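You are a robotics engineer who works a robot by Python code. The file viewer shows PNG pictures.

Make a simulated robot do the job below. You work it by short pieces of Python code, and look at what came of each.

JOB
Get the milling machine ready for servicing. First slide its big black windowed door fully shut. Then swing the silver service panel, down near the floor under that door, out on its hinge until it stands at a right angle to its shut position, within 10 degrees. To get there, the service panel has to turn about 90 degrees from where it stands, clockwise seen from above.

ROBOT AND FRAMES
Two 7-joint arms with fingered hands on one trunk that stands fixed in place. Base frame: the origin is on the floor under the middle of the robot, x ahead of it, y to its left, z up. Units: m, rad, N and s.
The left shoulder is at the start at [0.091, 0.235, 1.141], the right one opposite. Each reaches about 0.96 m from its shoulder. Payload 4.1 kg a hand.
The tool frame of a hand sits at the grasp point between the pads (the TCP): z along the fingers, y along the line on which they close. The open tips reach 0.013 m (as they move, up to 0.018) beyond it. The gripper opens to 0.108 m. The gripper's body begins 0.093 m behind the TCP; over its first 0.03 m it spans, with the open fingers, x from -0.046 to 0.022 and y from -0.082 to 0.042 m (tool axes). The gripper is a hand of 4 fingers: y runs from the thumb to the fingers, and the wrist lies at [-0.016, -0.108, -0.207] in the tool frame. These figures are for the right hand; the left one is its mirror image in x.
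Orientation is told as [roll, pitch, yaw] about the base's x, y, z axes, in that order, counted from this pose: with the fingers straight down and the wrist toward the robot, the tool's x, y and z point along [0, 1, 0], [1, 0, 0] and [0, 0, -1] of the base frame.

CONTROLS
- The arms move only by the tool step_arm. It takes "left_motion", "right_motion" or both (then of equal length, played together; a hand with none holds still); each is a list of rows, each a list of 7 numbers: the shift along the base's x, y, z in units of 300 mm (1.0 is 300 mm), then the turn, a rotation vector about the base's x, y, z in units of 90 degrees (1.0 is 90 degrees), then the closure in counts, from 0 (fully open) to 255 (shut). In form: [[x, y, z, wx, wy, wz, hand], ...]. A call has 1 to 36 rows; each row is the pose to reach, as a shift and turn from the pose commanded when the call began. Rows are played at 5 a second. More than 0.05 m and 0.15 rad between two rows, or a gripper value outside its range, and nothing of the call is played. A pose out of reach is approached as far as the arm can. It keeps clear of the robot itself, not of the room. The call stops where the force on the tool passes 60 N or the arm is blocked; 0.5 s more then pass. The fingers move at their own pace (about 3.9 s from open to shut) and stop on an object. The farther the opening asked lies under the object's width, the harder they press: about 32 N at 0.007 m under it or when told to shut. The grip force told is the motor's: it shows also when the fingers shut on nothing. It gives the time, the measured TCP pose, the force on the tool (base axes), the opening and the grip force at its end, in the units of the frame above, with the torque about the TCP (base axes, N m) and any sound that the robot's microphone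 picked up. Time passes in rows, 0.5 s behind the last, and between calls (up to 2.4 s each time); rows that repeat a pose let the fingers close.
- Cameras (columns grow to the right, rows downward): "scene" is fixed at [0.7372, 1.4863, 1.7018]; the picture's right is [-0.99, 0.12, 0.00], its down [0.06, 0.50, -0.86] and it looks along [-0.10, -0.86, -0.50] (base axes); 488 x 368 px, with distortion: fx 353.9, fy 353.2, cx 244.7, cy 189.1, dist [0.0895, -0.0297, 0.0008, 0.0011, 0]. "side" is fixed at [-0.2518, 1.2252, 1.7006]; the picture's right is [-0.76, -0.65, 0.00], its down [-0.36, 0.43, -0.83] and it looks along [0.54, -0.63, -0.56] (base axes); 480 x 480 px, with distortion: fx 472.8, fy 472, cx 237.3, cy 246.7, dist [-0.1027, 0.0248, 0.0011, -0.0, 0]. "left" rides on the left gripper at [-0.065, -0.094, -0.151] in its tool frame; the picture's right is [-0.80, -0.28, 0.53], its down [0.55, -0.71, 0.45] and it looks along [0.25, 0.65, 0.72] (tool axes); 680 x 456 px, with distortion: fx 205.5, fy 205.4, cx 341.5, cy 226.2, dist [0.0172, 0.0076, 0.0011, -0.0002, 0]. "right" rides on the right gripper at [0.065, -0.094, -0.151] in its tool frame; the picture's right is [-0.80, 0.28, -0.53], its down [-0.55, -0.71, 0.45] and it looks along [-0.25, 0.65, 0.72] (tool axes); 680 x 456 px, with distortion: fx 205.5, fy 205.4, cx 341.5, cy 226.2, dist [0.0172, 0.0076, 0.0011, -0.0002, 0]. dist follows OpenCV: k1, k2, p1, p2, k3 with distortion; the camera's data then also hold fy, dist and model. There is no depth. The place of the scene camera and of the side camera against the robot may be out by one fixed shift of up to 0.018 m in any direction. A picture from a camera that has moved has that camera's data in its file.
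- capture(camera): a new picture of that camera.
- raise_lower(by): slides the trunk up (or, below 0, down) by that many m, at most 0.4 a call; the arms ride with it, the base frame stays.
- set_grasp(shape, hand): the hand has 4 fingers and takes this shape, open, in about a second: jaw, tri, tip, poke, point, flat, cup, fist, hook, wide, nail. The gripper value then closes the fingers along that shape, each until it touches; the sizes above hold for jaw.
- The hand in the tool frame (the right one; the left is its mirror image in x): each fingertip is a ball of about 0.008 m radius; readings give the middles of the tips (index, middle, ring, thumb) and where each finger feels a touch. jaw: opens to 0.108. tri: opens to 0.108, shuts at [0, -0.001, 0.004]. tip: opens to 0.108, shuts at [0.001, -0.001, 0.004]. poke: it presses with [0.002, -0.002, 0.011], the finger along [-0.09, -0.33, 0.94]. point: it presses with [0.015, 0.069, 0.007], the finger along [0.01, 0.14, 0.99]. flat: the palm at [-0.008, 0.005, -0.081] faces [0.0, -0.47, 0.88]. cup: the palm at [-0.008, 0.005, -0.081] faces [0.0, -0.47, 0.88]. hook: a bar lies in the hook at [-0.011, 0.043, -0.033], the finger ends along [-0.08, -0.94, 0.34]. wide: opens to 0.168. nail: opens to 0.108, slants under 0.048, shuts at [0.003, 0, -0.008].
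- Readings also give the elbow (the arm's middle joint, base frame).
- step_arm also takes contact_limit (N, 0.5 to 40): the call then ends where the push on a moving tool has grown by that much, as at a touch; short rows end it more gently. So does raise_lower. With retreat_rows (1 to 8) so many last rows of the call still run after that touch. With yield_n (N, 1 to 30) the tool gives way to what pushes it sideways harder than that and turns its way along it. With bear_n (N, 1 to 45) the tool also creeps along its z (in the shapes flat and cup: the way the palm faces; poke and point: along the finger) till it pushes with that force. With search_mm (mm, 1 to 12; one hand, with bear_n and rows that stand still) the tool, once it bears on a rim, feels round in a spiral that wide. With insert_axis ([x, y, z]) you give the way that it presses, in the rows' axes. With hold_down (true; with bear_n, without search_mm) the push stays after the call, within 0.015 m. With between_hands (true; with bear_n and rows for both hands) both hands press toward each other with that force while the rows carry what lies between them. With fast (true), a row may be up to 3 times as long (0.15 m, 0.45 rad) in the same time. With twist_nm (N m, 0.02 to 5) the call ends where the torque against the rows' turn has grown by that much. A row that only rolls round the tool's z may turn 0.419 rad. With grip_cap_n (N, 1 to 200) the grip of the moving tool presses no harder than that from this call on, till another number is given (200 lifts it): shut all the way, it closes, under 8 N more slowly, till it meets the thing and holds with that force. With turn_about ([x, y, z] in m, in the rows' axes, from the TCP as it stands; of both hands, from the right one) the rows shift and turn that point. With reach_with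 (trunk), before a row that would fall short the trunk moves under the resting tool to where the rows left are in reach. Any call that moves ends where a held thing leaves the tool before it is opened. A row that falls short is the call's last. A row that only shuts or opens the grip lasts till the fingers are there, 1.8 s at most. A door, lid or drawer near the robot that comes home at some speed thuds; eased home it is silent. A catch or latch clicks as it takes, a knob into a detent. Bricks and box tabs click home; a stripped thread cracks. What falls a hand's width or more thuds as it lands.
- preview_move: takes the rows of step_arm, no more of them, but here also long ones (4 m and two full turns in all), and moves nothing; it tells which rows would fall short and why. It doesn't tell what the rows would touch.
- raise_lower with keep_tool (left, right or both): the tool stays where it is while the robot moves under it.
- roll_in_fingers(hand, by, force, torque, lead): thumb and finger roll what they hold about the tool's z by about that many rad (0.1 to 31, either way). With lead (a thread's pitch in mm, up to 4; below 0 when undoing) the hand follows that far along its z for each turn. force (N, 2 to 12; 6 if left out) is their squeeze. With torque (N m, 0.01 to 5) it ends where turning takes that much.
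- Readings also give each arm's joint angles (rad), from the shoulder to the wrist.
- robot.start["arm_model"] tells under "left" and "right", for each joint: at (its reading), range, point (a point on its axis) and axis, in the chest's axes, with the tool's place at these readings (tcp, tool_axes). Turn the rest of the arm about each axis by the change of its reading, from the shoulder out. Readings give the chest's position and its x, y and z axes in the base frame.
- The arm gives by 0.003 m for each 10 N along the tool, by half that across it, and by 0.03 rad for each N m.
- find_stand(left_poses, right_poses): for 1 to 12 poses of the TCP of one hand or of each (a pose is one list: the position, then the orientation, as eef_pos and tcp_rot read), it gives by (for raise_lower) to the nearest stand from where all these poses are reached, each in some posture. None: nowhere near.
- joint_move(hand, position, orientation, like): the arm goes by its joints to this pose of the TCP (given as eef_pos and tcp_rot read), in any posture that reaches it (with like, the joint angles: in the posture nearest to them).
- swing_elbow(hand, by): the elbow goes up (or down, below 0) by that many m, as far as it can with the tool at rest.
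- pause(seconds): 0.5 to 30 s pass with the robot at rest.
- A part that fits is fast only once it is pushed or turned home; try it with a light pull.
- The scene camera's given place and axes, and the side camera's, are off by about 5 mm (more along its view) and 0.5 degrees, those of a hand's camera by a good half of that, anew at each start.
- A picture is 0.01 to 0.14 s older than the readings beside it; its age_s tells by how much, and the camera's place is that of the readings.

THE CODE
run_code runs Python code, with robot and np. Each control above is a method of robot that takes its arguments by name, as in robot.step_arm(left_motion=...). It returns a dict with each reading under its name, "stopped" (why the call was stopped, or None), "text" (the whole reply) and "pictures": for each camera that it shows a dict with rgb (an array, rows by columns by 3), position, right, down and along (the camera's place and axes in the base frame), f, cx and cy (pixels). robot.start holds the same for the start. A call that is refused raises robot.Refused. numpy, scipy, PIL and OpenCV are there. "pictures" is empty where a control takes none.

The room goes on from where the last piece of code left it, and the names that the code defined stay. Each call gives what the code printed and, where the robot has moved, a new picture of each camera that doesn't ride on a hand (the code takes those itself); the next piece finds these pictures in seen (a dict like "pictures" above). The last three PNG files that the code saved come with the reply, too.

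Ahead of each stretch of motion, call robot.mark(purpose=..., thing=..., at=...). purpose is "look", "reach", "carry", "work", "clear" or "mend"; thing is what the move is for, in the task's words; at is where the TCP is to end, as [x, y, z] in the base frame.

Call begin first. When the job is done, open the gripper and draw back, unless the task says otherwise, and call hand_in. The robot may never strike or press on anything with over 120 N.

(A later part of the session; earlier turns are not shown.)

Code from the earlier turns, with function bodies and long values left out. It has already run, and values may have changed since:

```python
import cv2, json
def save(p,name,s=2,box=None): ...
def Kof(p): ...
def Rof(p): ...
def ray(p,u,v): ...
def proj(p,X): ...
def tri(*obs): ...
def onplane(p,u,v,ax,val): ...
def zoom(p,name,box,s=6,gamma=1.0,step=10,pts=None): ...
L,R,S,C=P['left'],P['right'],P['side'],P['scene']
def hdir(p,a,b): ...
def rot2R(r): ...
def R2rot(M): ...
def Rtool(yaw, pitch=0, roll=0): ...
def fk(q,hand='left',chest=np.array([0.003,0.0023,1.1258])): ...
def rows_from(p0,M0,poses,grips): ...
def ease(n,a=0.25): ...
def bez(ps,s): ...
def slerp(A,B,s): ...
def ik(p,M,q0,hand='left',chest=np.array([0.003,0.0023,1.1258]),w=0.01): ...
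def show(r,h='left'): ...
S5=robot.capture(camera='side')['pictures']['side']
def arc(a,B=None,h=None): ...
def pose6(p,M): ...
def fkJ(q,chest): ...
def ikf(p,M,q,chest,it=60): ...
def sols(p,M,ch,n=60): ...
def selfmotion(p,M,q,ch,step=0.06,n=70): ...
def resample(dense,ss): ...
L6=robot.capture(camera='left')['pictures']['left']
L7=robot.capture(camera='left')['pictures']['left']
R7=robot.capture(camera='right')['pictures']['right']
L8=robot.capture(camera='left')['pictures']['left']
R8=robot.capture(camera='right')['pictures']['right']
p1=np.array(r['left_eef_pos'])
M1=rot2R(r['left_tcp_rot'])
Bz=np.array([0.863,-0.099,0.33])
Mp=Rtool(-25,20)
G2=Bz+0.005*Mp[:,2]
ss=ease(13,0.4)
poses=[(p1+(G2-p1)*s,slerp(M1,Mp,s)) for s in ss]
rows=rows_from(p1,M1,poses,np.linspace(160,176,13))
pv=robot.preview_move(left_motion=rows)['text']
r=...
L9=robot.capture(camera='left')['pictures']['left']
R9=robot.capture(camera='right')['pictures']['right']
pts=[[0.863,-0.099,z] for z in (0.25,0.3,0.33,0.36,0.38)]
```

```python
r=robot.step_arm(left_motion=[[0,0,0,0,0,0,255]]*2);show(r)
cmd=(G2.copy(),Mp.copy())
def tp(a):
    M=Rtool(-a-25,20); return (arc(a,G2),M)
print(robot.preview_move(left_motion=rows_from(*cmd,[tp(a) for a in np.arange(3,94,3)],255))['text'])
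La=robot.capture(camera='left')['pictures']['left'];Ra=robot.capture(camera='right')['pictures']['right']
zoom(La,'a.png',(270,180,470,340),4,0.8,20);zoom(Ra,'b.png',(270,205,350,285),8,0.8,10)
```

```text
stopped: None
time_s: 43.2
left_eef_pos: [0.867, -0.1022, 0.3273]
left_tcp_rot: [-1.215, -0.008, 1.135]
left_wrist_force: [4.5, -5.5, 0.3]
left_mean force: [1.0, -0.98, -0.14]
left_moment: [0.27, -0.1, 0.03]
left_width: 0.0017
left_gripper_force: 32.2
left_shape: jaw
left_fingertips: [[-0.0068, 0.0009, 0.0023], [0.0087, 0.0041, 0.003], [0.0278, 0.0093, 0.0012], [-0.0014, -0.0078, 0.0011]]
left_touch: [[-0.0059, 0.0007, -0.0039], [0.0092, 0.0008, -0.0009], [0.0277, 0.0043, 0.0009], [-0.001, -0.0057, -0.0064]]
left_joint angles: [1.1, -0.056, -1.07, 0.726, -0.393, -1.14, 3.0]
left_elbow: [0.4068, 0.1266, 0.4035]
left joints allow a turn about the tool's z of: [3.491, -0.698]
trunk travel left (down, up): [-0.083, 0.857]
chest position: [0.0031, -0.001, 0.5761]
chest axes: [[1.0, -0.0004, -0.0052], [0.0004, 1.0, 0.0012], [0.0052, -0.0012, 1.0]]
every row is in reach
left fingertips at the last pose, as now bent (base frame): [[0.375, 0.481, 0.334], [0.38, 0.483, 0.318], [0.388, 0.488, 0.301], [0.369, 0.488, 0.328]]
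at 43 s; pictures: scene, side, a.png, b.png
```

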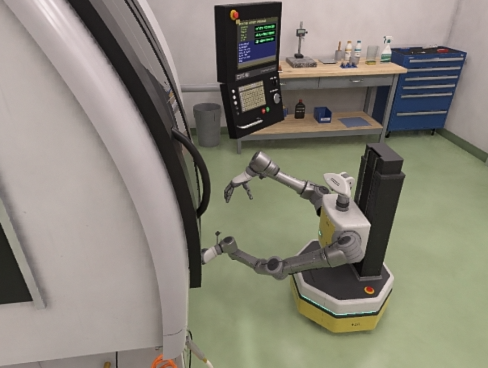

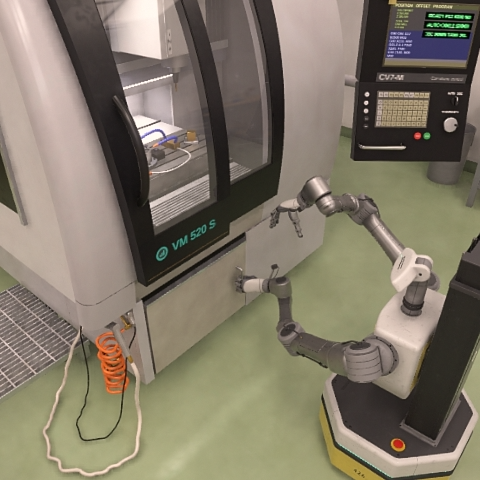

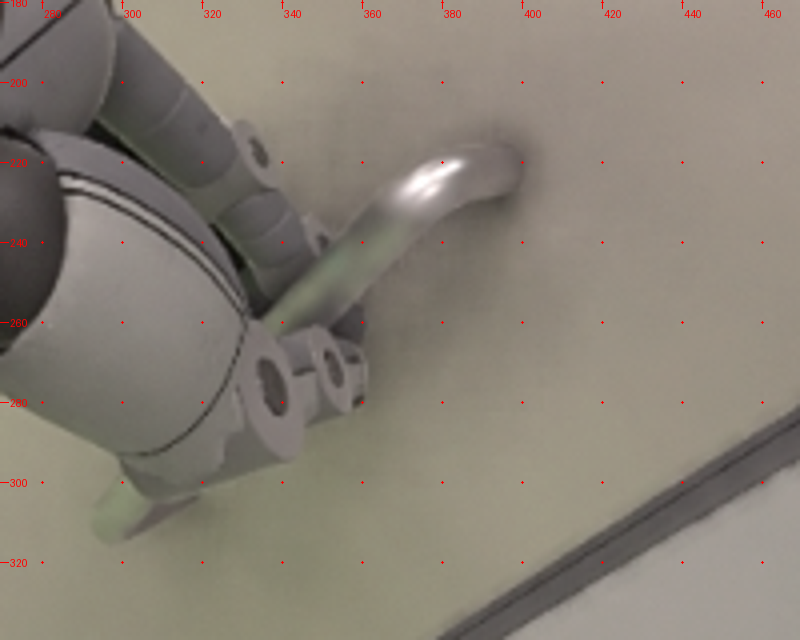

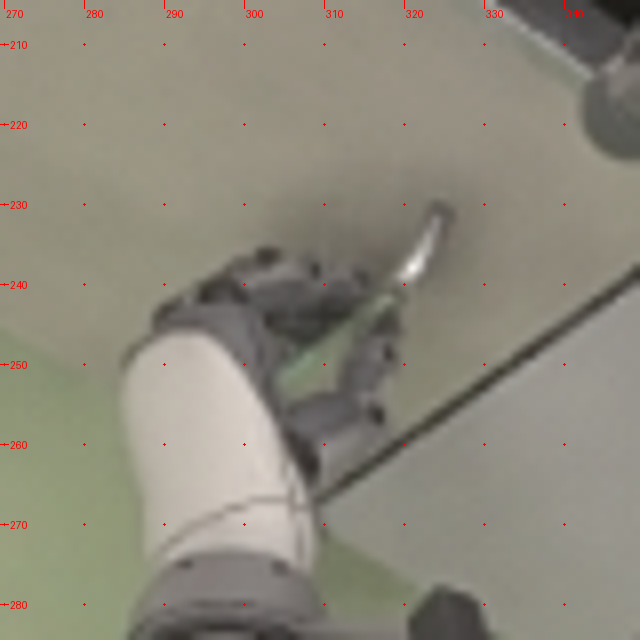

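```python
robot.mark(purpose="work",thing="silver service panel",at=[float(x) for x in tp(90)[0]])
n=28;t=np.arange(1,n+1)/n
v=np.minimum(np.minimum((t/0.5)**1.3+0.05,1),(1.03-t)/0.18);angs=35*np.cumsum(v)/v.sum();print(angs.round(1))
r=robot.step_arm(left_motion=rows_from(*cmd,[tp(a) for a in angs],255));show(r)
cmd=tp(35);print(cmd[0])
Lb=robot.capture(camera='left')['pictures']['left'];Rb=robot.capture(camera='right')['pictures']['right']
zoom(Lb,'a.png',(0,0,680,456),2,0.8,40);zoom(Rb,'b.png',(0,0,400,456),3,0.8,20)
```

```text
[ 0.2  0.4  0.7  1.2  1.8  2.5  3.3  4.3  5.4  6.7  8.1  9.7 11.5 13.3
 15.1 17.  18.8 20.6 22.5 24.3 26.2 28.  29.8 31.6 33.  34.  34.7 35. ]
stopped: None
time_s: 49.3
left_eef_pos: [0.569, 0.0084, 0.3267]
left_tcp_rot: [-1.224, -0.001, 0.52]
left_wrist_force: [-8.1, -10.9, -0.4]
left_moment: [0.09, -0.14, 0.13]
left_width: 0.0
left_gripper_force: 31.9
left_shape: jaw
left_fingertips: [[-0.0077, -0.0021, 0.0015], [0.0095, -0.0006, 0.0035], [0.0268, 0.0065, 0.0003], [-0.0007, -0.0094, 0.003]]
left_touch: [[-0.0082, 0.0023, -0.0136], [0.0098, -0.002, -0.0015], [0.0277, 0.0028, -0.0009], [-0.0003, -0.0077, -0.0057]]
left_joint angles: [0.407, 0.59, -1.019, 2.171, -0.44, -1.038, 2.487]
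left_elbow: [0.2437, 0.4198, 0.2805]
left joints allow a turn about the tool's z of: [0.873, -1.571]
trunk travel left (down, up): [-0.083, 0.857]
chest position: [0.001, -0.0006, 0.5761]
chest axes: [[1.0, -0.0001, -0.0033], [0.0001, 1.0, 0.0001], [0.0033, -0.0001, 1.0]]
[0.57148655 0.01291767 0.3282899 ]
at 49 s; pictures: scene, side, a.png, b.png
```

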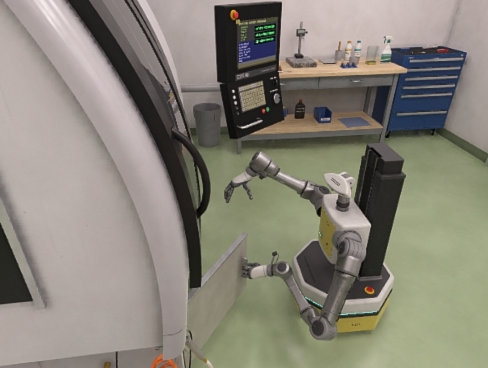

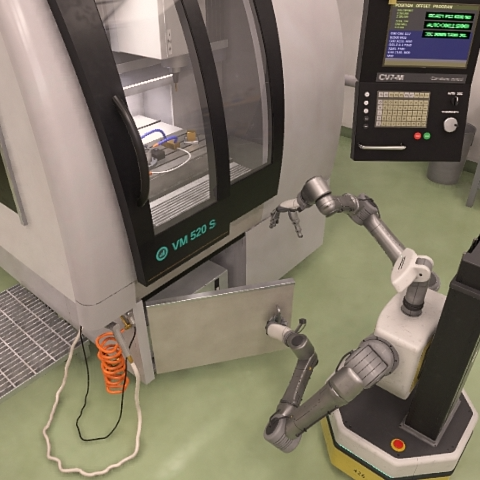

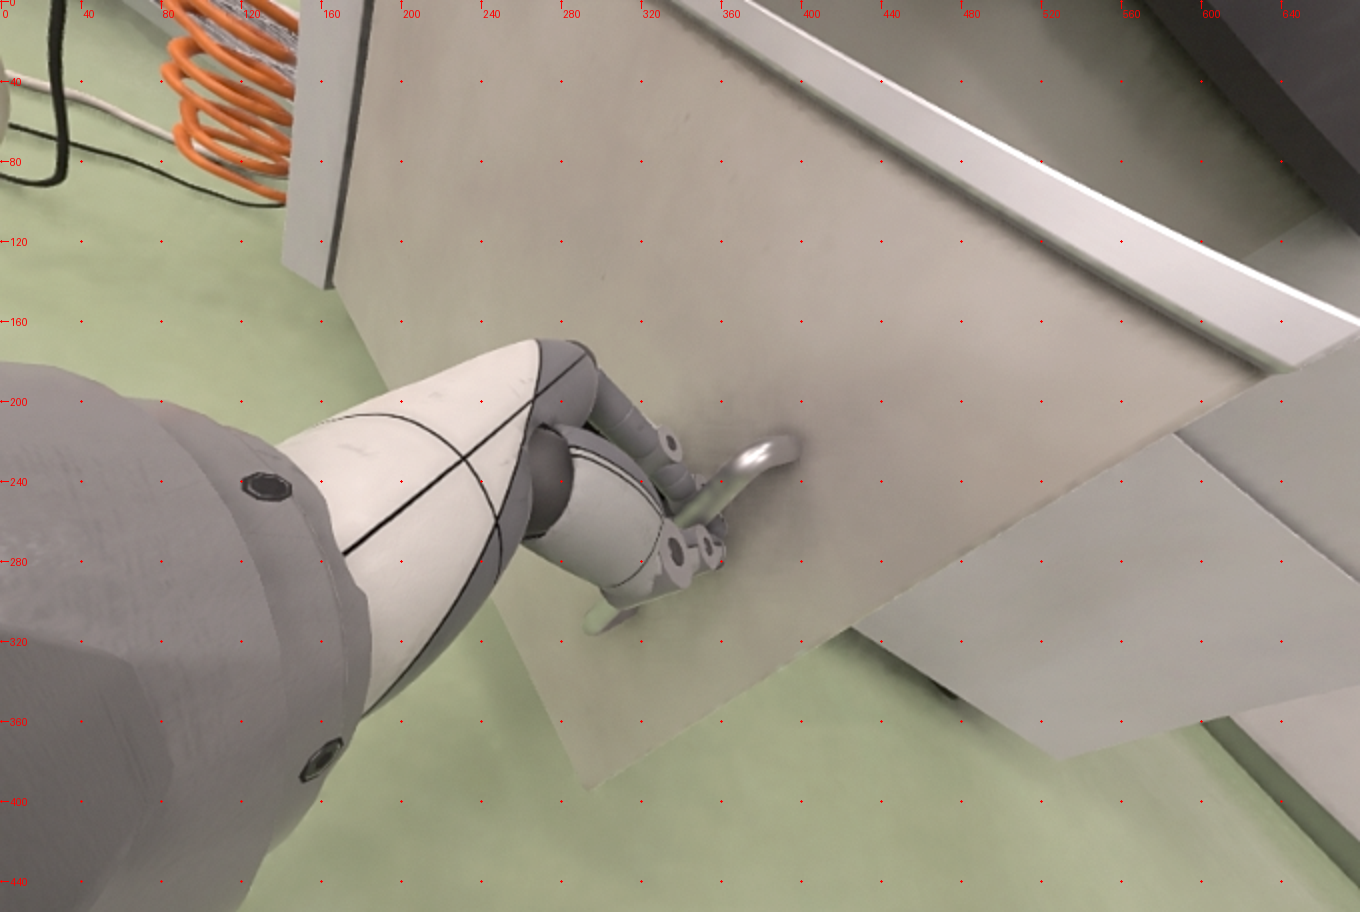

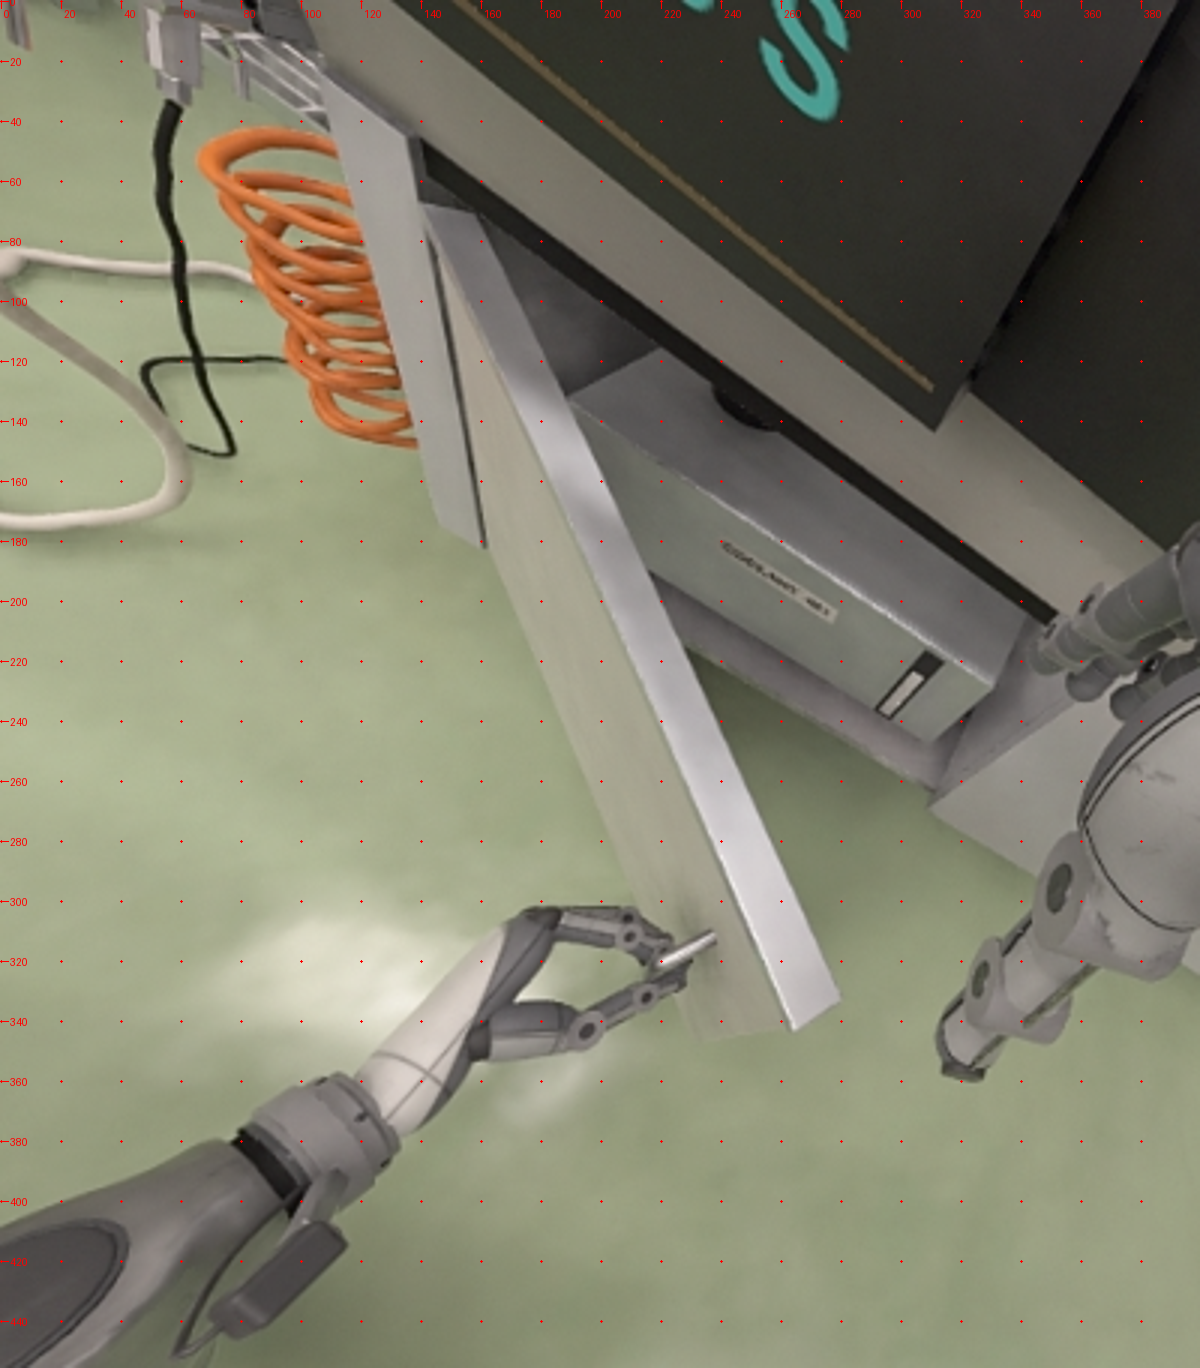

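```python
print('angle',hdir(Rb,(158.5,71),(279,332.5)))
hinge=np.array([0.892,0.427,0]);G3=G2+[0,-0.002,-0.0005]
def tp(a): return (arc(a,G3),Rtool(-a-25,20))
angs=35+(89.5-35)*ease(32,0.3)
rows=rows_from(*cmd,[tp(a) for a in angs],255)
pv=robot.preview_move(left_motion=rows)['text'];print(pv)
if pv.startswith('every'):
    r=robot.step_arm(left_motion=rows);show(r);cmd=tp(89.5);print(cmd[0])
Lc=robot.capture(camera='left')['pictures']['left'];Rc=robot.capture(camera='right')['pictures']['right']
zoom(Lc,'a.png',(0,0,680,456),2,0.8,40);zoom(Rc,'b.png',(0,0,400,456),3,0.8,20)
```

```text
angle 54.11
every row is in reach
left fingertips at the last pose, as now bent (base frame): [[0.358, 0.444, 0.333], [0.361, 0.447, 0.316], [0.372, 0.452, 0.302], [0.351, 0.448, 0.327]]
stopped: None
time_s: 56.2
left_eef_pos: [0.3578, 0.4488, 0.3271]
left_tcp_rot: [-1.225, 0.0, -0.429]
left_wrist_force: [-7.4, -0.3, 1.2]
left_moment: [0.0, -0.03, 0.06]
left_width: 0.0
left_gripper_force: 31.3
left_shape: jaw
left_fingertips: [[-0.008, -0.0005, 0.0036], [0.0099, -0.0043, 0.0], [0.0275, 0.0036, 0.0006], [-0.0011, -0.0079, 0.0035]]
left_touch: [[-0.0077, 0.0024, -0.0181], -, [0.0274, 0.0001, -0.0031], [-0.002, -0.0097, -0.0187]]
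left_joint angles: [-0.323, 1.445, -0.286, 1.522, -0.255, 1.312, 2.367]
left_elbow: [0.0383, 0.6156, 0.5216]
left joints allow a turn about the tool's z of: [1.047, -0.698]
trunk travel left (down, up): [-0.083, 0.857]
chest position: [0.0013, 0.0009, 0.5766]
chest axes: [[1.0, 0.0001, -0.0025], [-0.0001, 1.0, -0.0019], [0.0025, 0.0019, 1.0]]
[0.36181861 0.44711587 0.3277899 ]
at 56 s; pictures: scene, side, a.png, b.png
```

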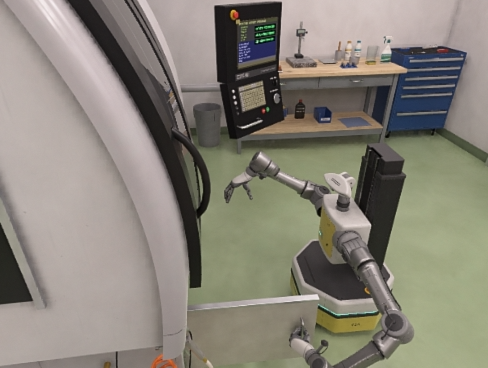

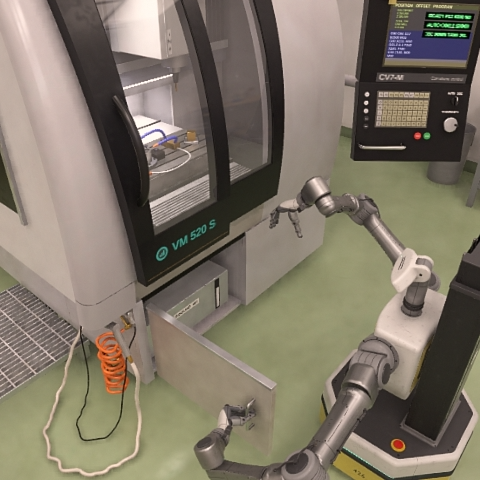

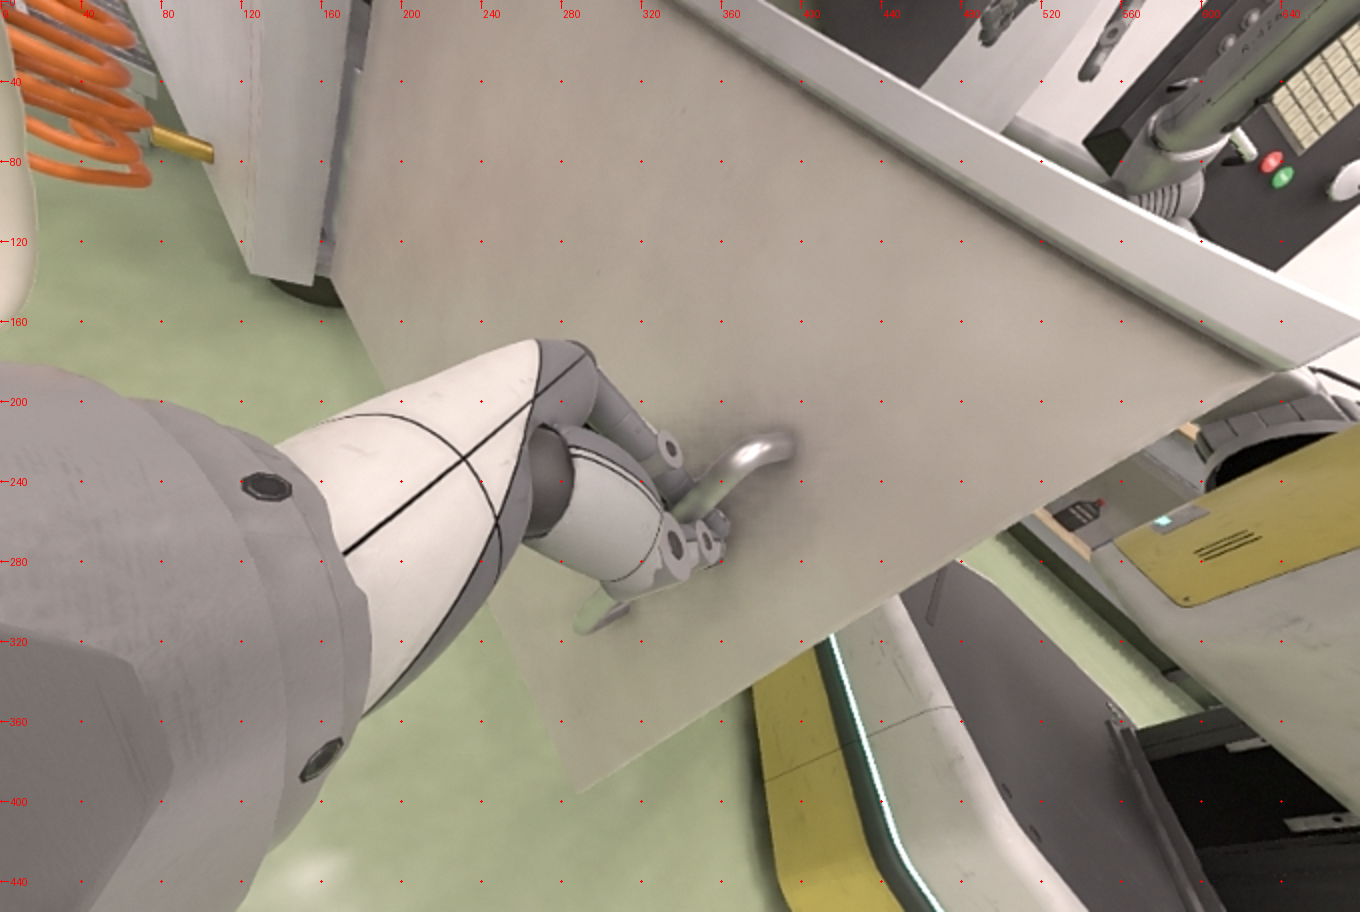

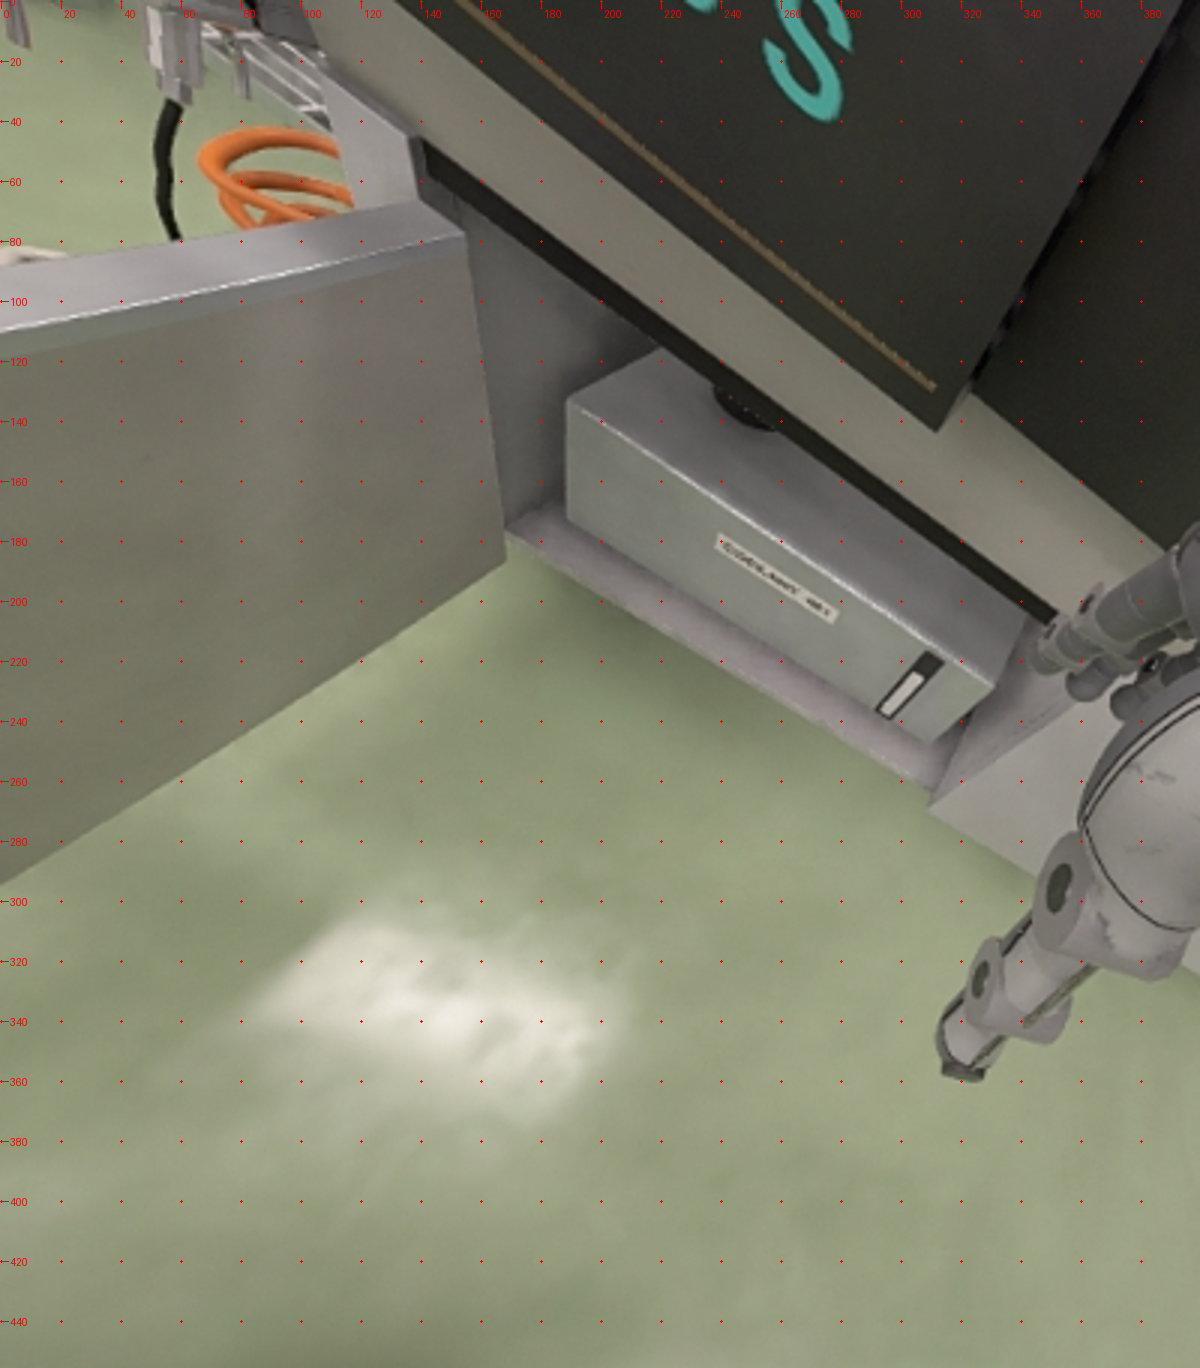

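```python
a_=[hdir(Rc,(154.5,77),(0,110)),hdir(Rc,(168.5,186),(0,294))];print('direction (0 = right angle)',a_)
pc,Mc=cmd
rel=pc-0.006*Mc[:,1]-0.008*Mc[:,2]
end=rel-0.11*Mc[:,2]
poses=[(pc+(rel-pc)*s,Mc) for s in np.arange(1,8)/7]+[(rel+(end-rel)*s,Mc) for s in ease(12,0.4)]
gr=[165]*7+[165,165,165,160,150,135,120,105,90,75,60,45]
rows=rows_from(pc,Mc,poses,gr)
pv=robot.preview_move(left_motion=rows)['text'];print(pv)
if pv.startswith('every') and max(np.abs(a_))<4:
    robot.mark(purpose="clear",thing="handle of the silver service panel",at=[float(x) for x in end])
    r=robot.step_arm(left_motion=rows);show(r)
Ld=robot.capture(camera='left')['pictures']['left'];Rd=robot.capture(camera='right')['pictures']['right'];Sd=robot.capture(camera='side')['pictures']['side']
zoom(Ld,'a.png',(0,0,680,456),2,0.8,40);zoom(Rd,'b.png',(0,0,400,456),3,0.8,20);zoom(Sd,'c.png',(40,180,340,480),4,0.8,20)
```

```text
direction (0 = right angle) [np.float64(-0.04), np.float64(0.01)]
every row is in reach
left fingertips at the last pose, as now bent (base frame): [[0.399, 0.546, 0.374], [0.399, 0.555, 0.358], [0.409, 0.556, 0.342], [0.394, 0.551, 0.367]]
stopped: None
time_s: 61.1
left_eef_pos: [0.4015, 0.5511, 0.3678]
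left_tcp_rot: [-1.222, -0.001, -0.426]
left_wrist_force: [0.0, 0.0, -0.5]
left_moment: [-0.04, -0.02, 0.03]
left_width: 0.0918
left_gripper_force: 0.2
left_shape: jaw
left_fingertips: [[-0.0091, 0.0527, 0.005], [0.0083, 0.052, 0.0039], [0.0275, 0.0531, -0.0009], [0.0057, -0.0518, 0.0031]]
left_joint angles: [0.017, 1.435, -0.457, 1.066, -0.258, 1.656, 2.426]
left_elbow: [0.1011, 0.6188, 0.5115]
left joints allow a turn about the tool's z of: [0.524, -0.698]
trunk travel left (down, up): [-0.083, 0.857]
chest position: [0.0018, 0.0011, 0.5765]
chest axes: [[1.0, 0.0, -0.0032], [0.0, 1.0, -0.0022], [0.0032, 0.0022, 1.0]]
at 61 s; pictures: scene, side, a.png, b.png, c.png
```

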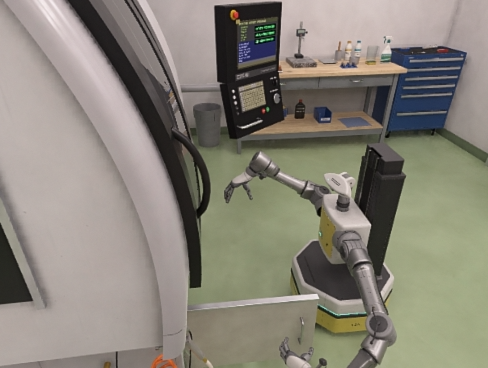

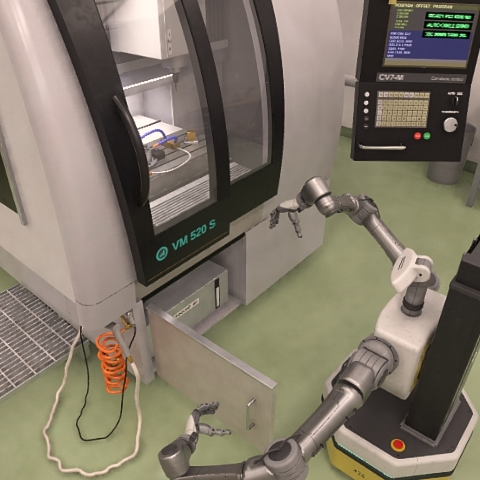

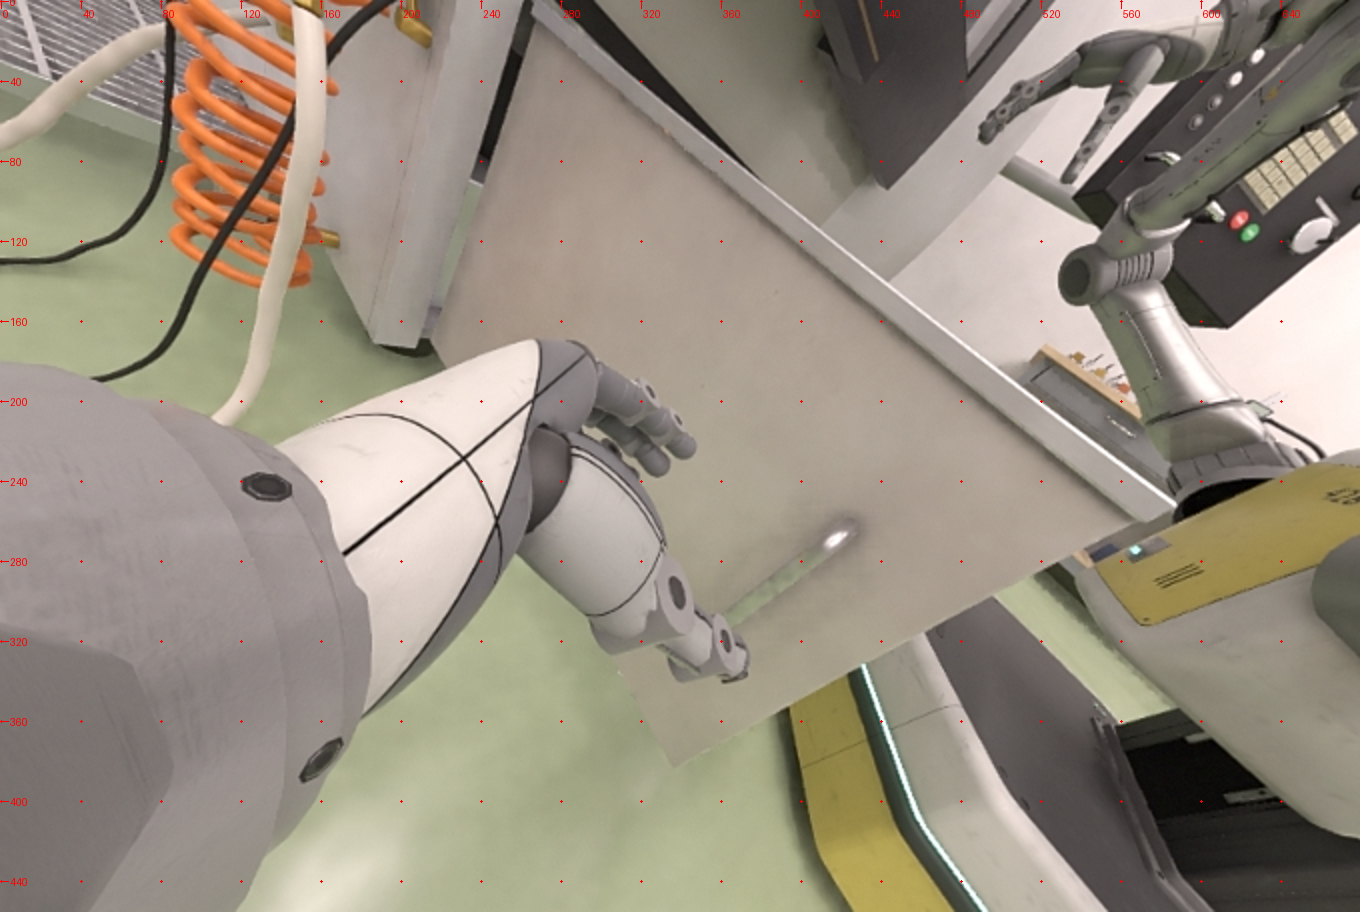

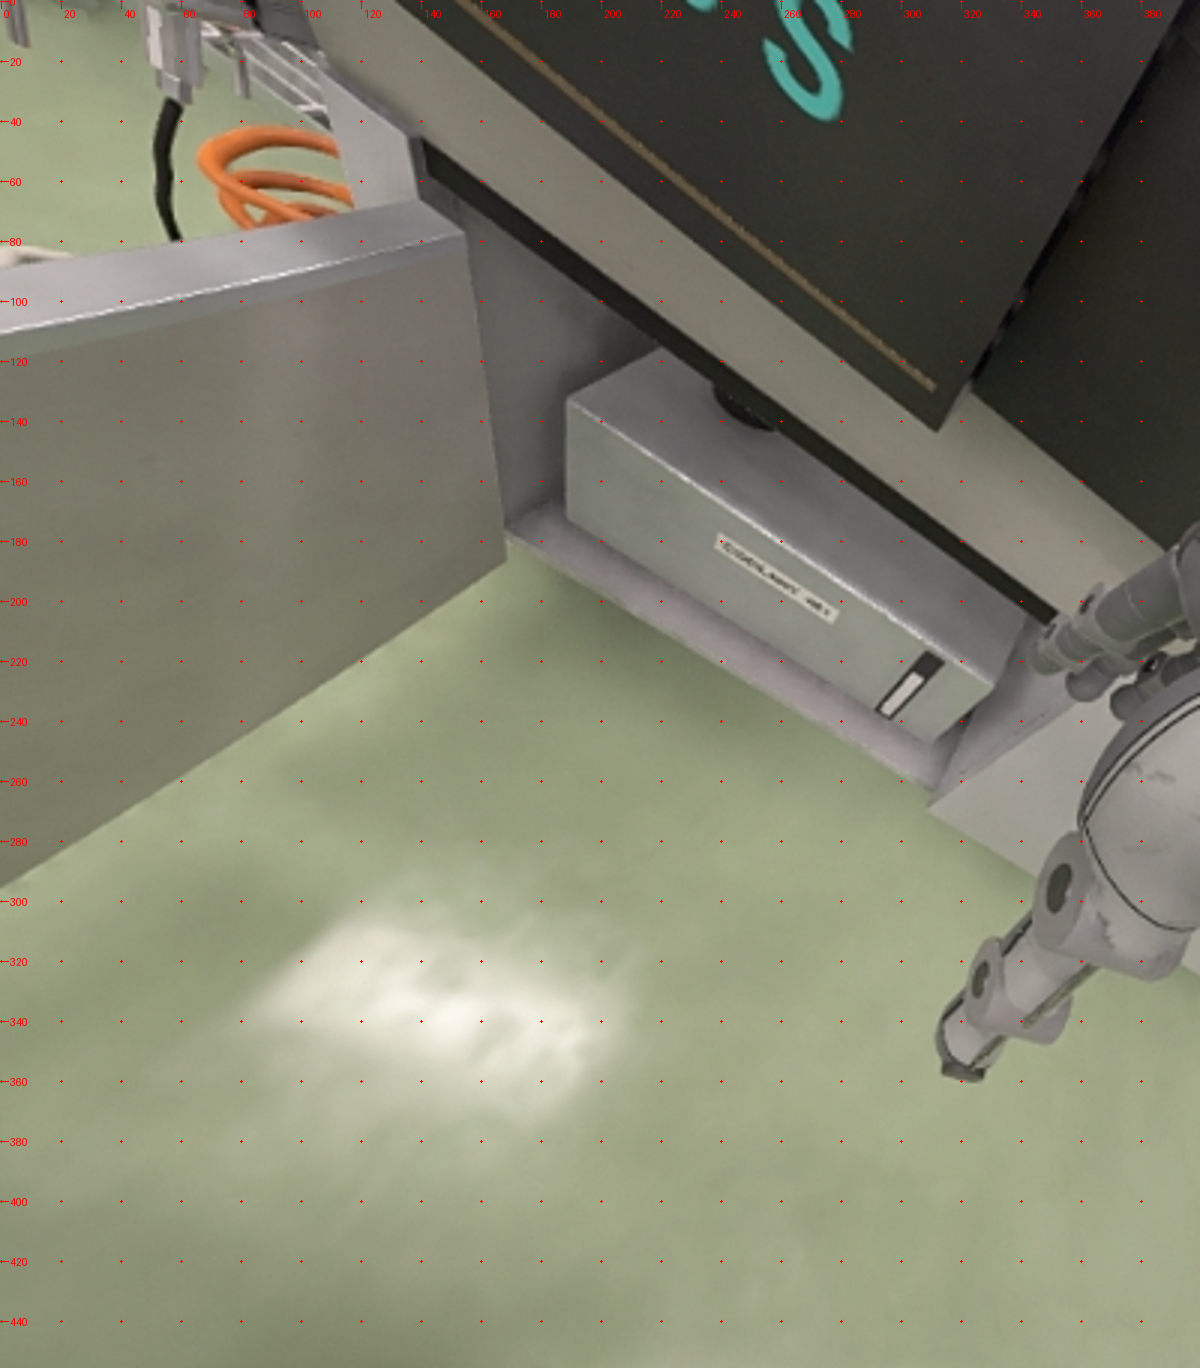

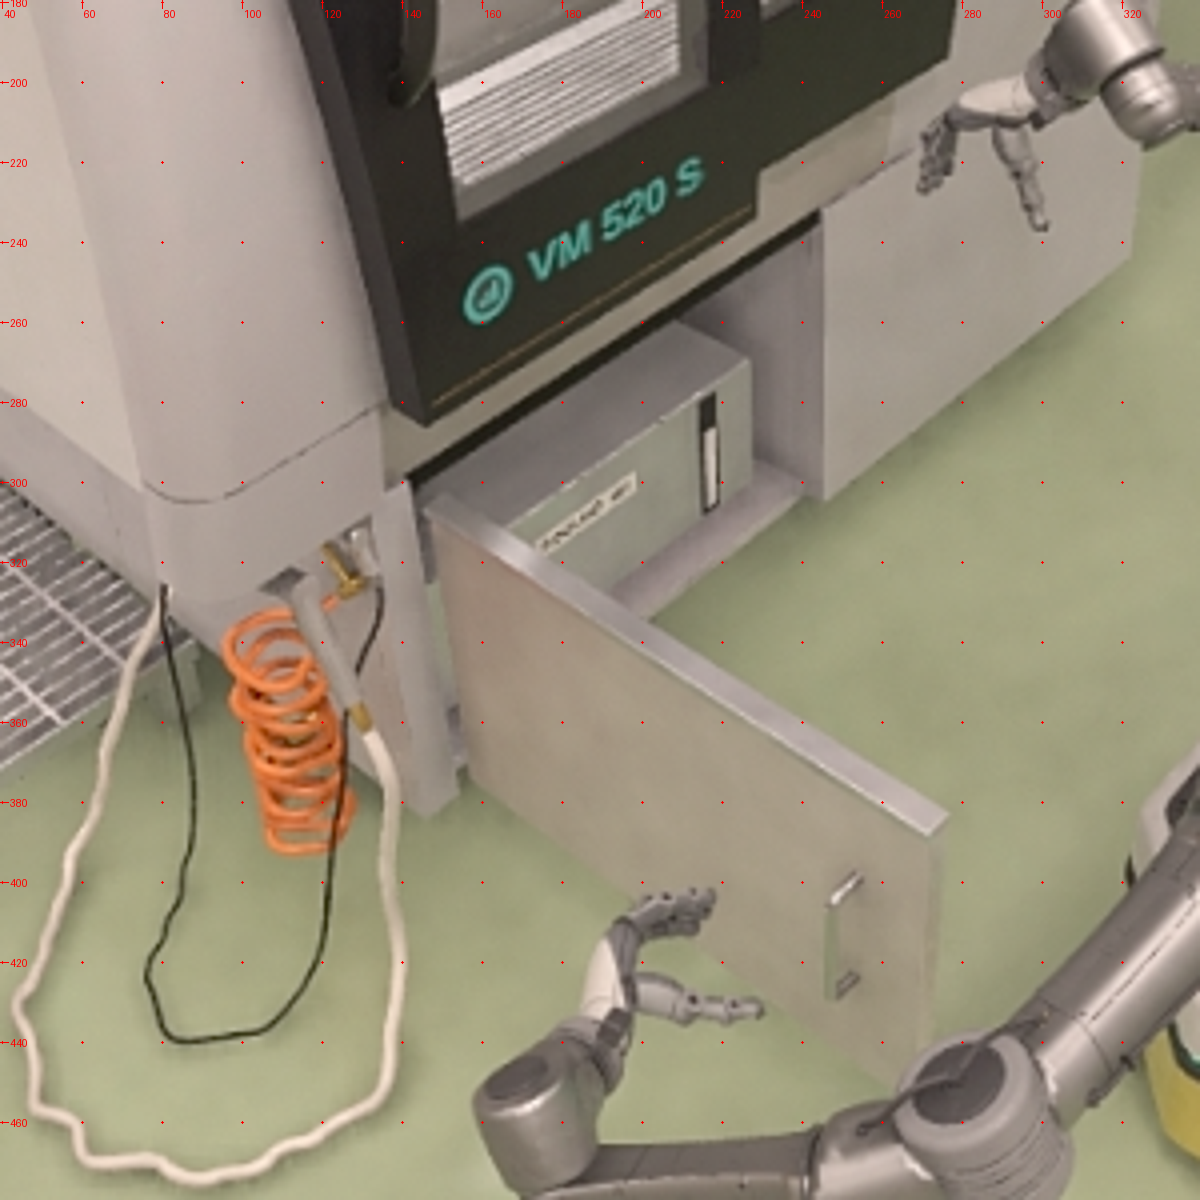

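```python
print('panel turn',hdir(S,(145.8,305),(244.5,239))-hdir(Sd,(145.5,306.5),(271.8,388)), 90.03-hdir(Rd,(168.5,186),(0,295)))
Se=robot.capture(camera='side')['pictures']['side']
g=lambda p,b:cv2.cvtColor(np.asarray(p['rgb']).astype('uint8'),cv2.COLOR_RGB2GRAY)[b[1]:b[3],b[0]:b[2]].astype('float32').copy()
print('door shift px',cv2.phaseCorrelate(g(S5,(146,222,206,270)),g(Se,(146,222,206,270))))
print('panel shift px',cv2.phaseCorrelate(g(Sd,(232,370,292,434)),g(Se,(232,370,292,434))))
```

```text
panel turn 90.36 89.8
door shift px ((-0.021809613082620416, -0.022733934576191217), 0.9644470673468378)
panel shift px ((-0.03934570996699449, 0.052168339196075664), 0.9792231686413289)
at 61 s; pictures: none, as the robot has not moved
```

Request:
hand_in()

```text
Handed in.
```

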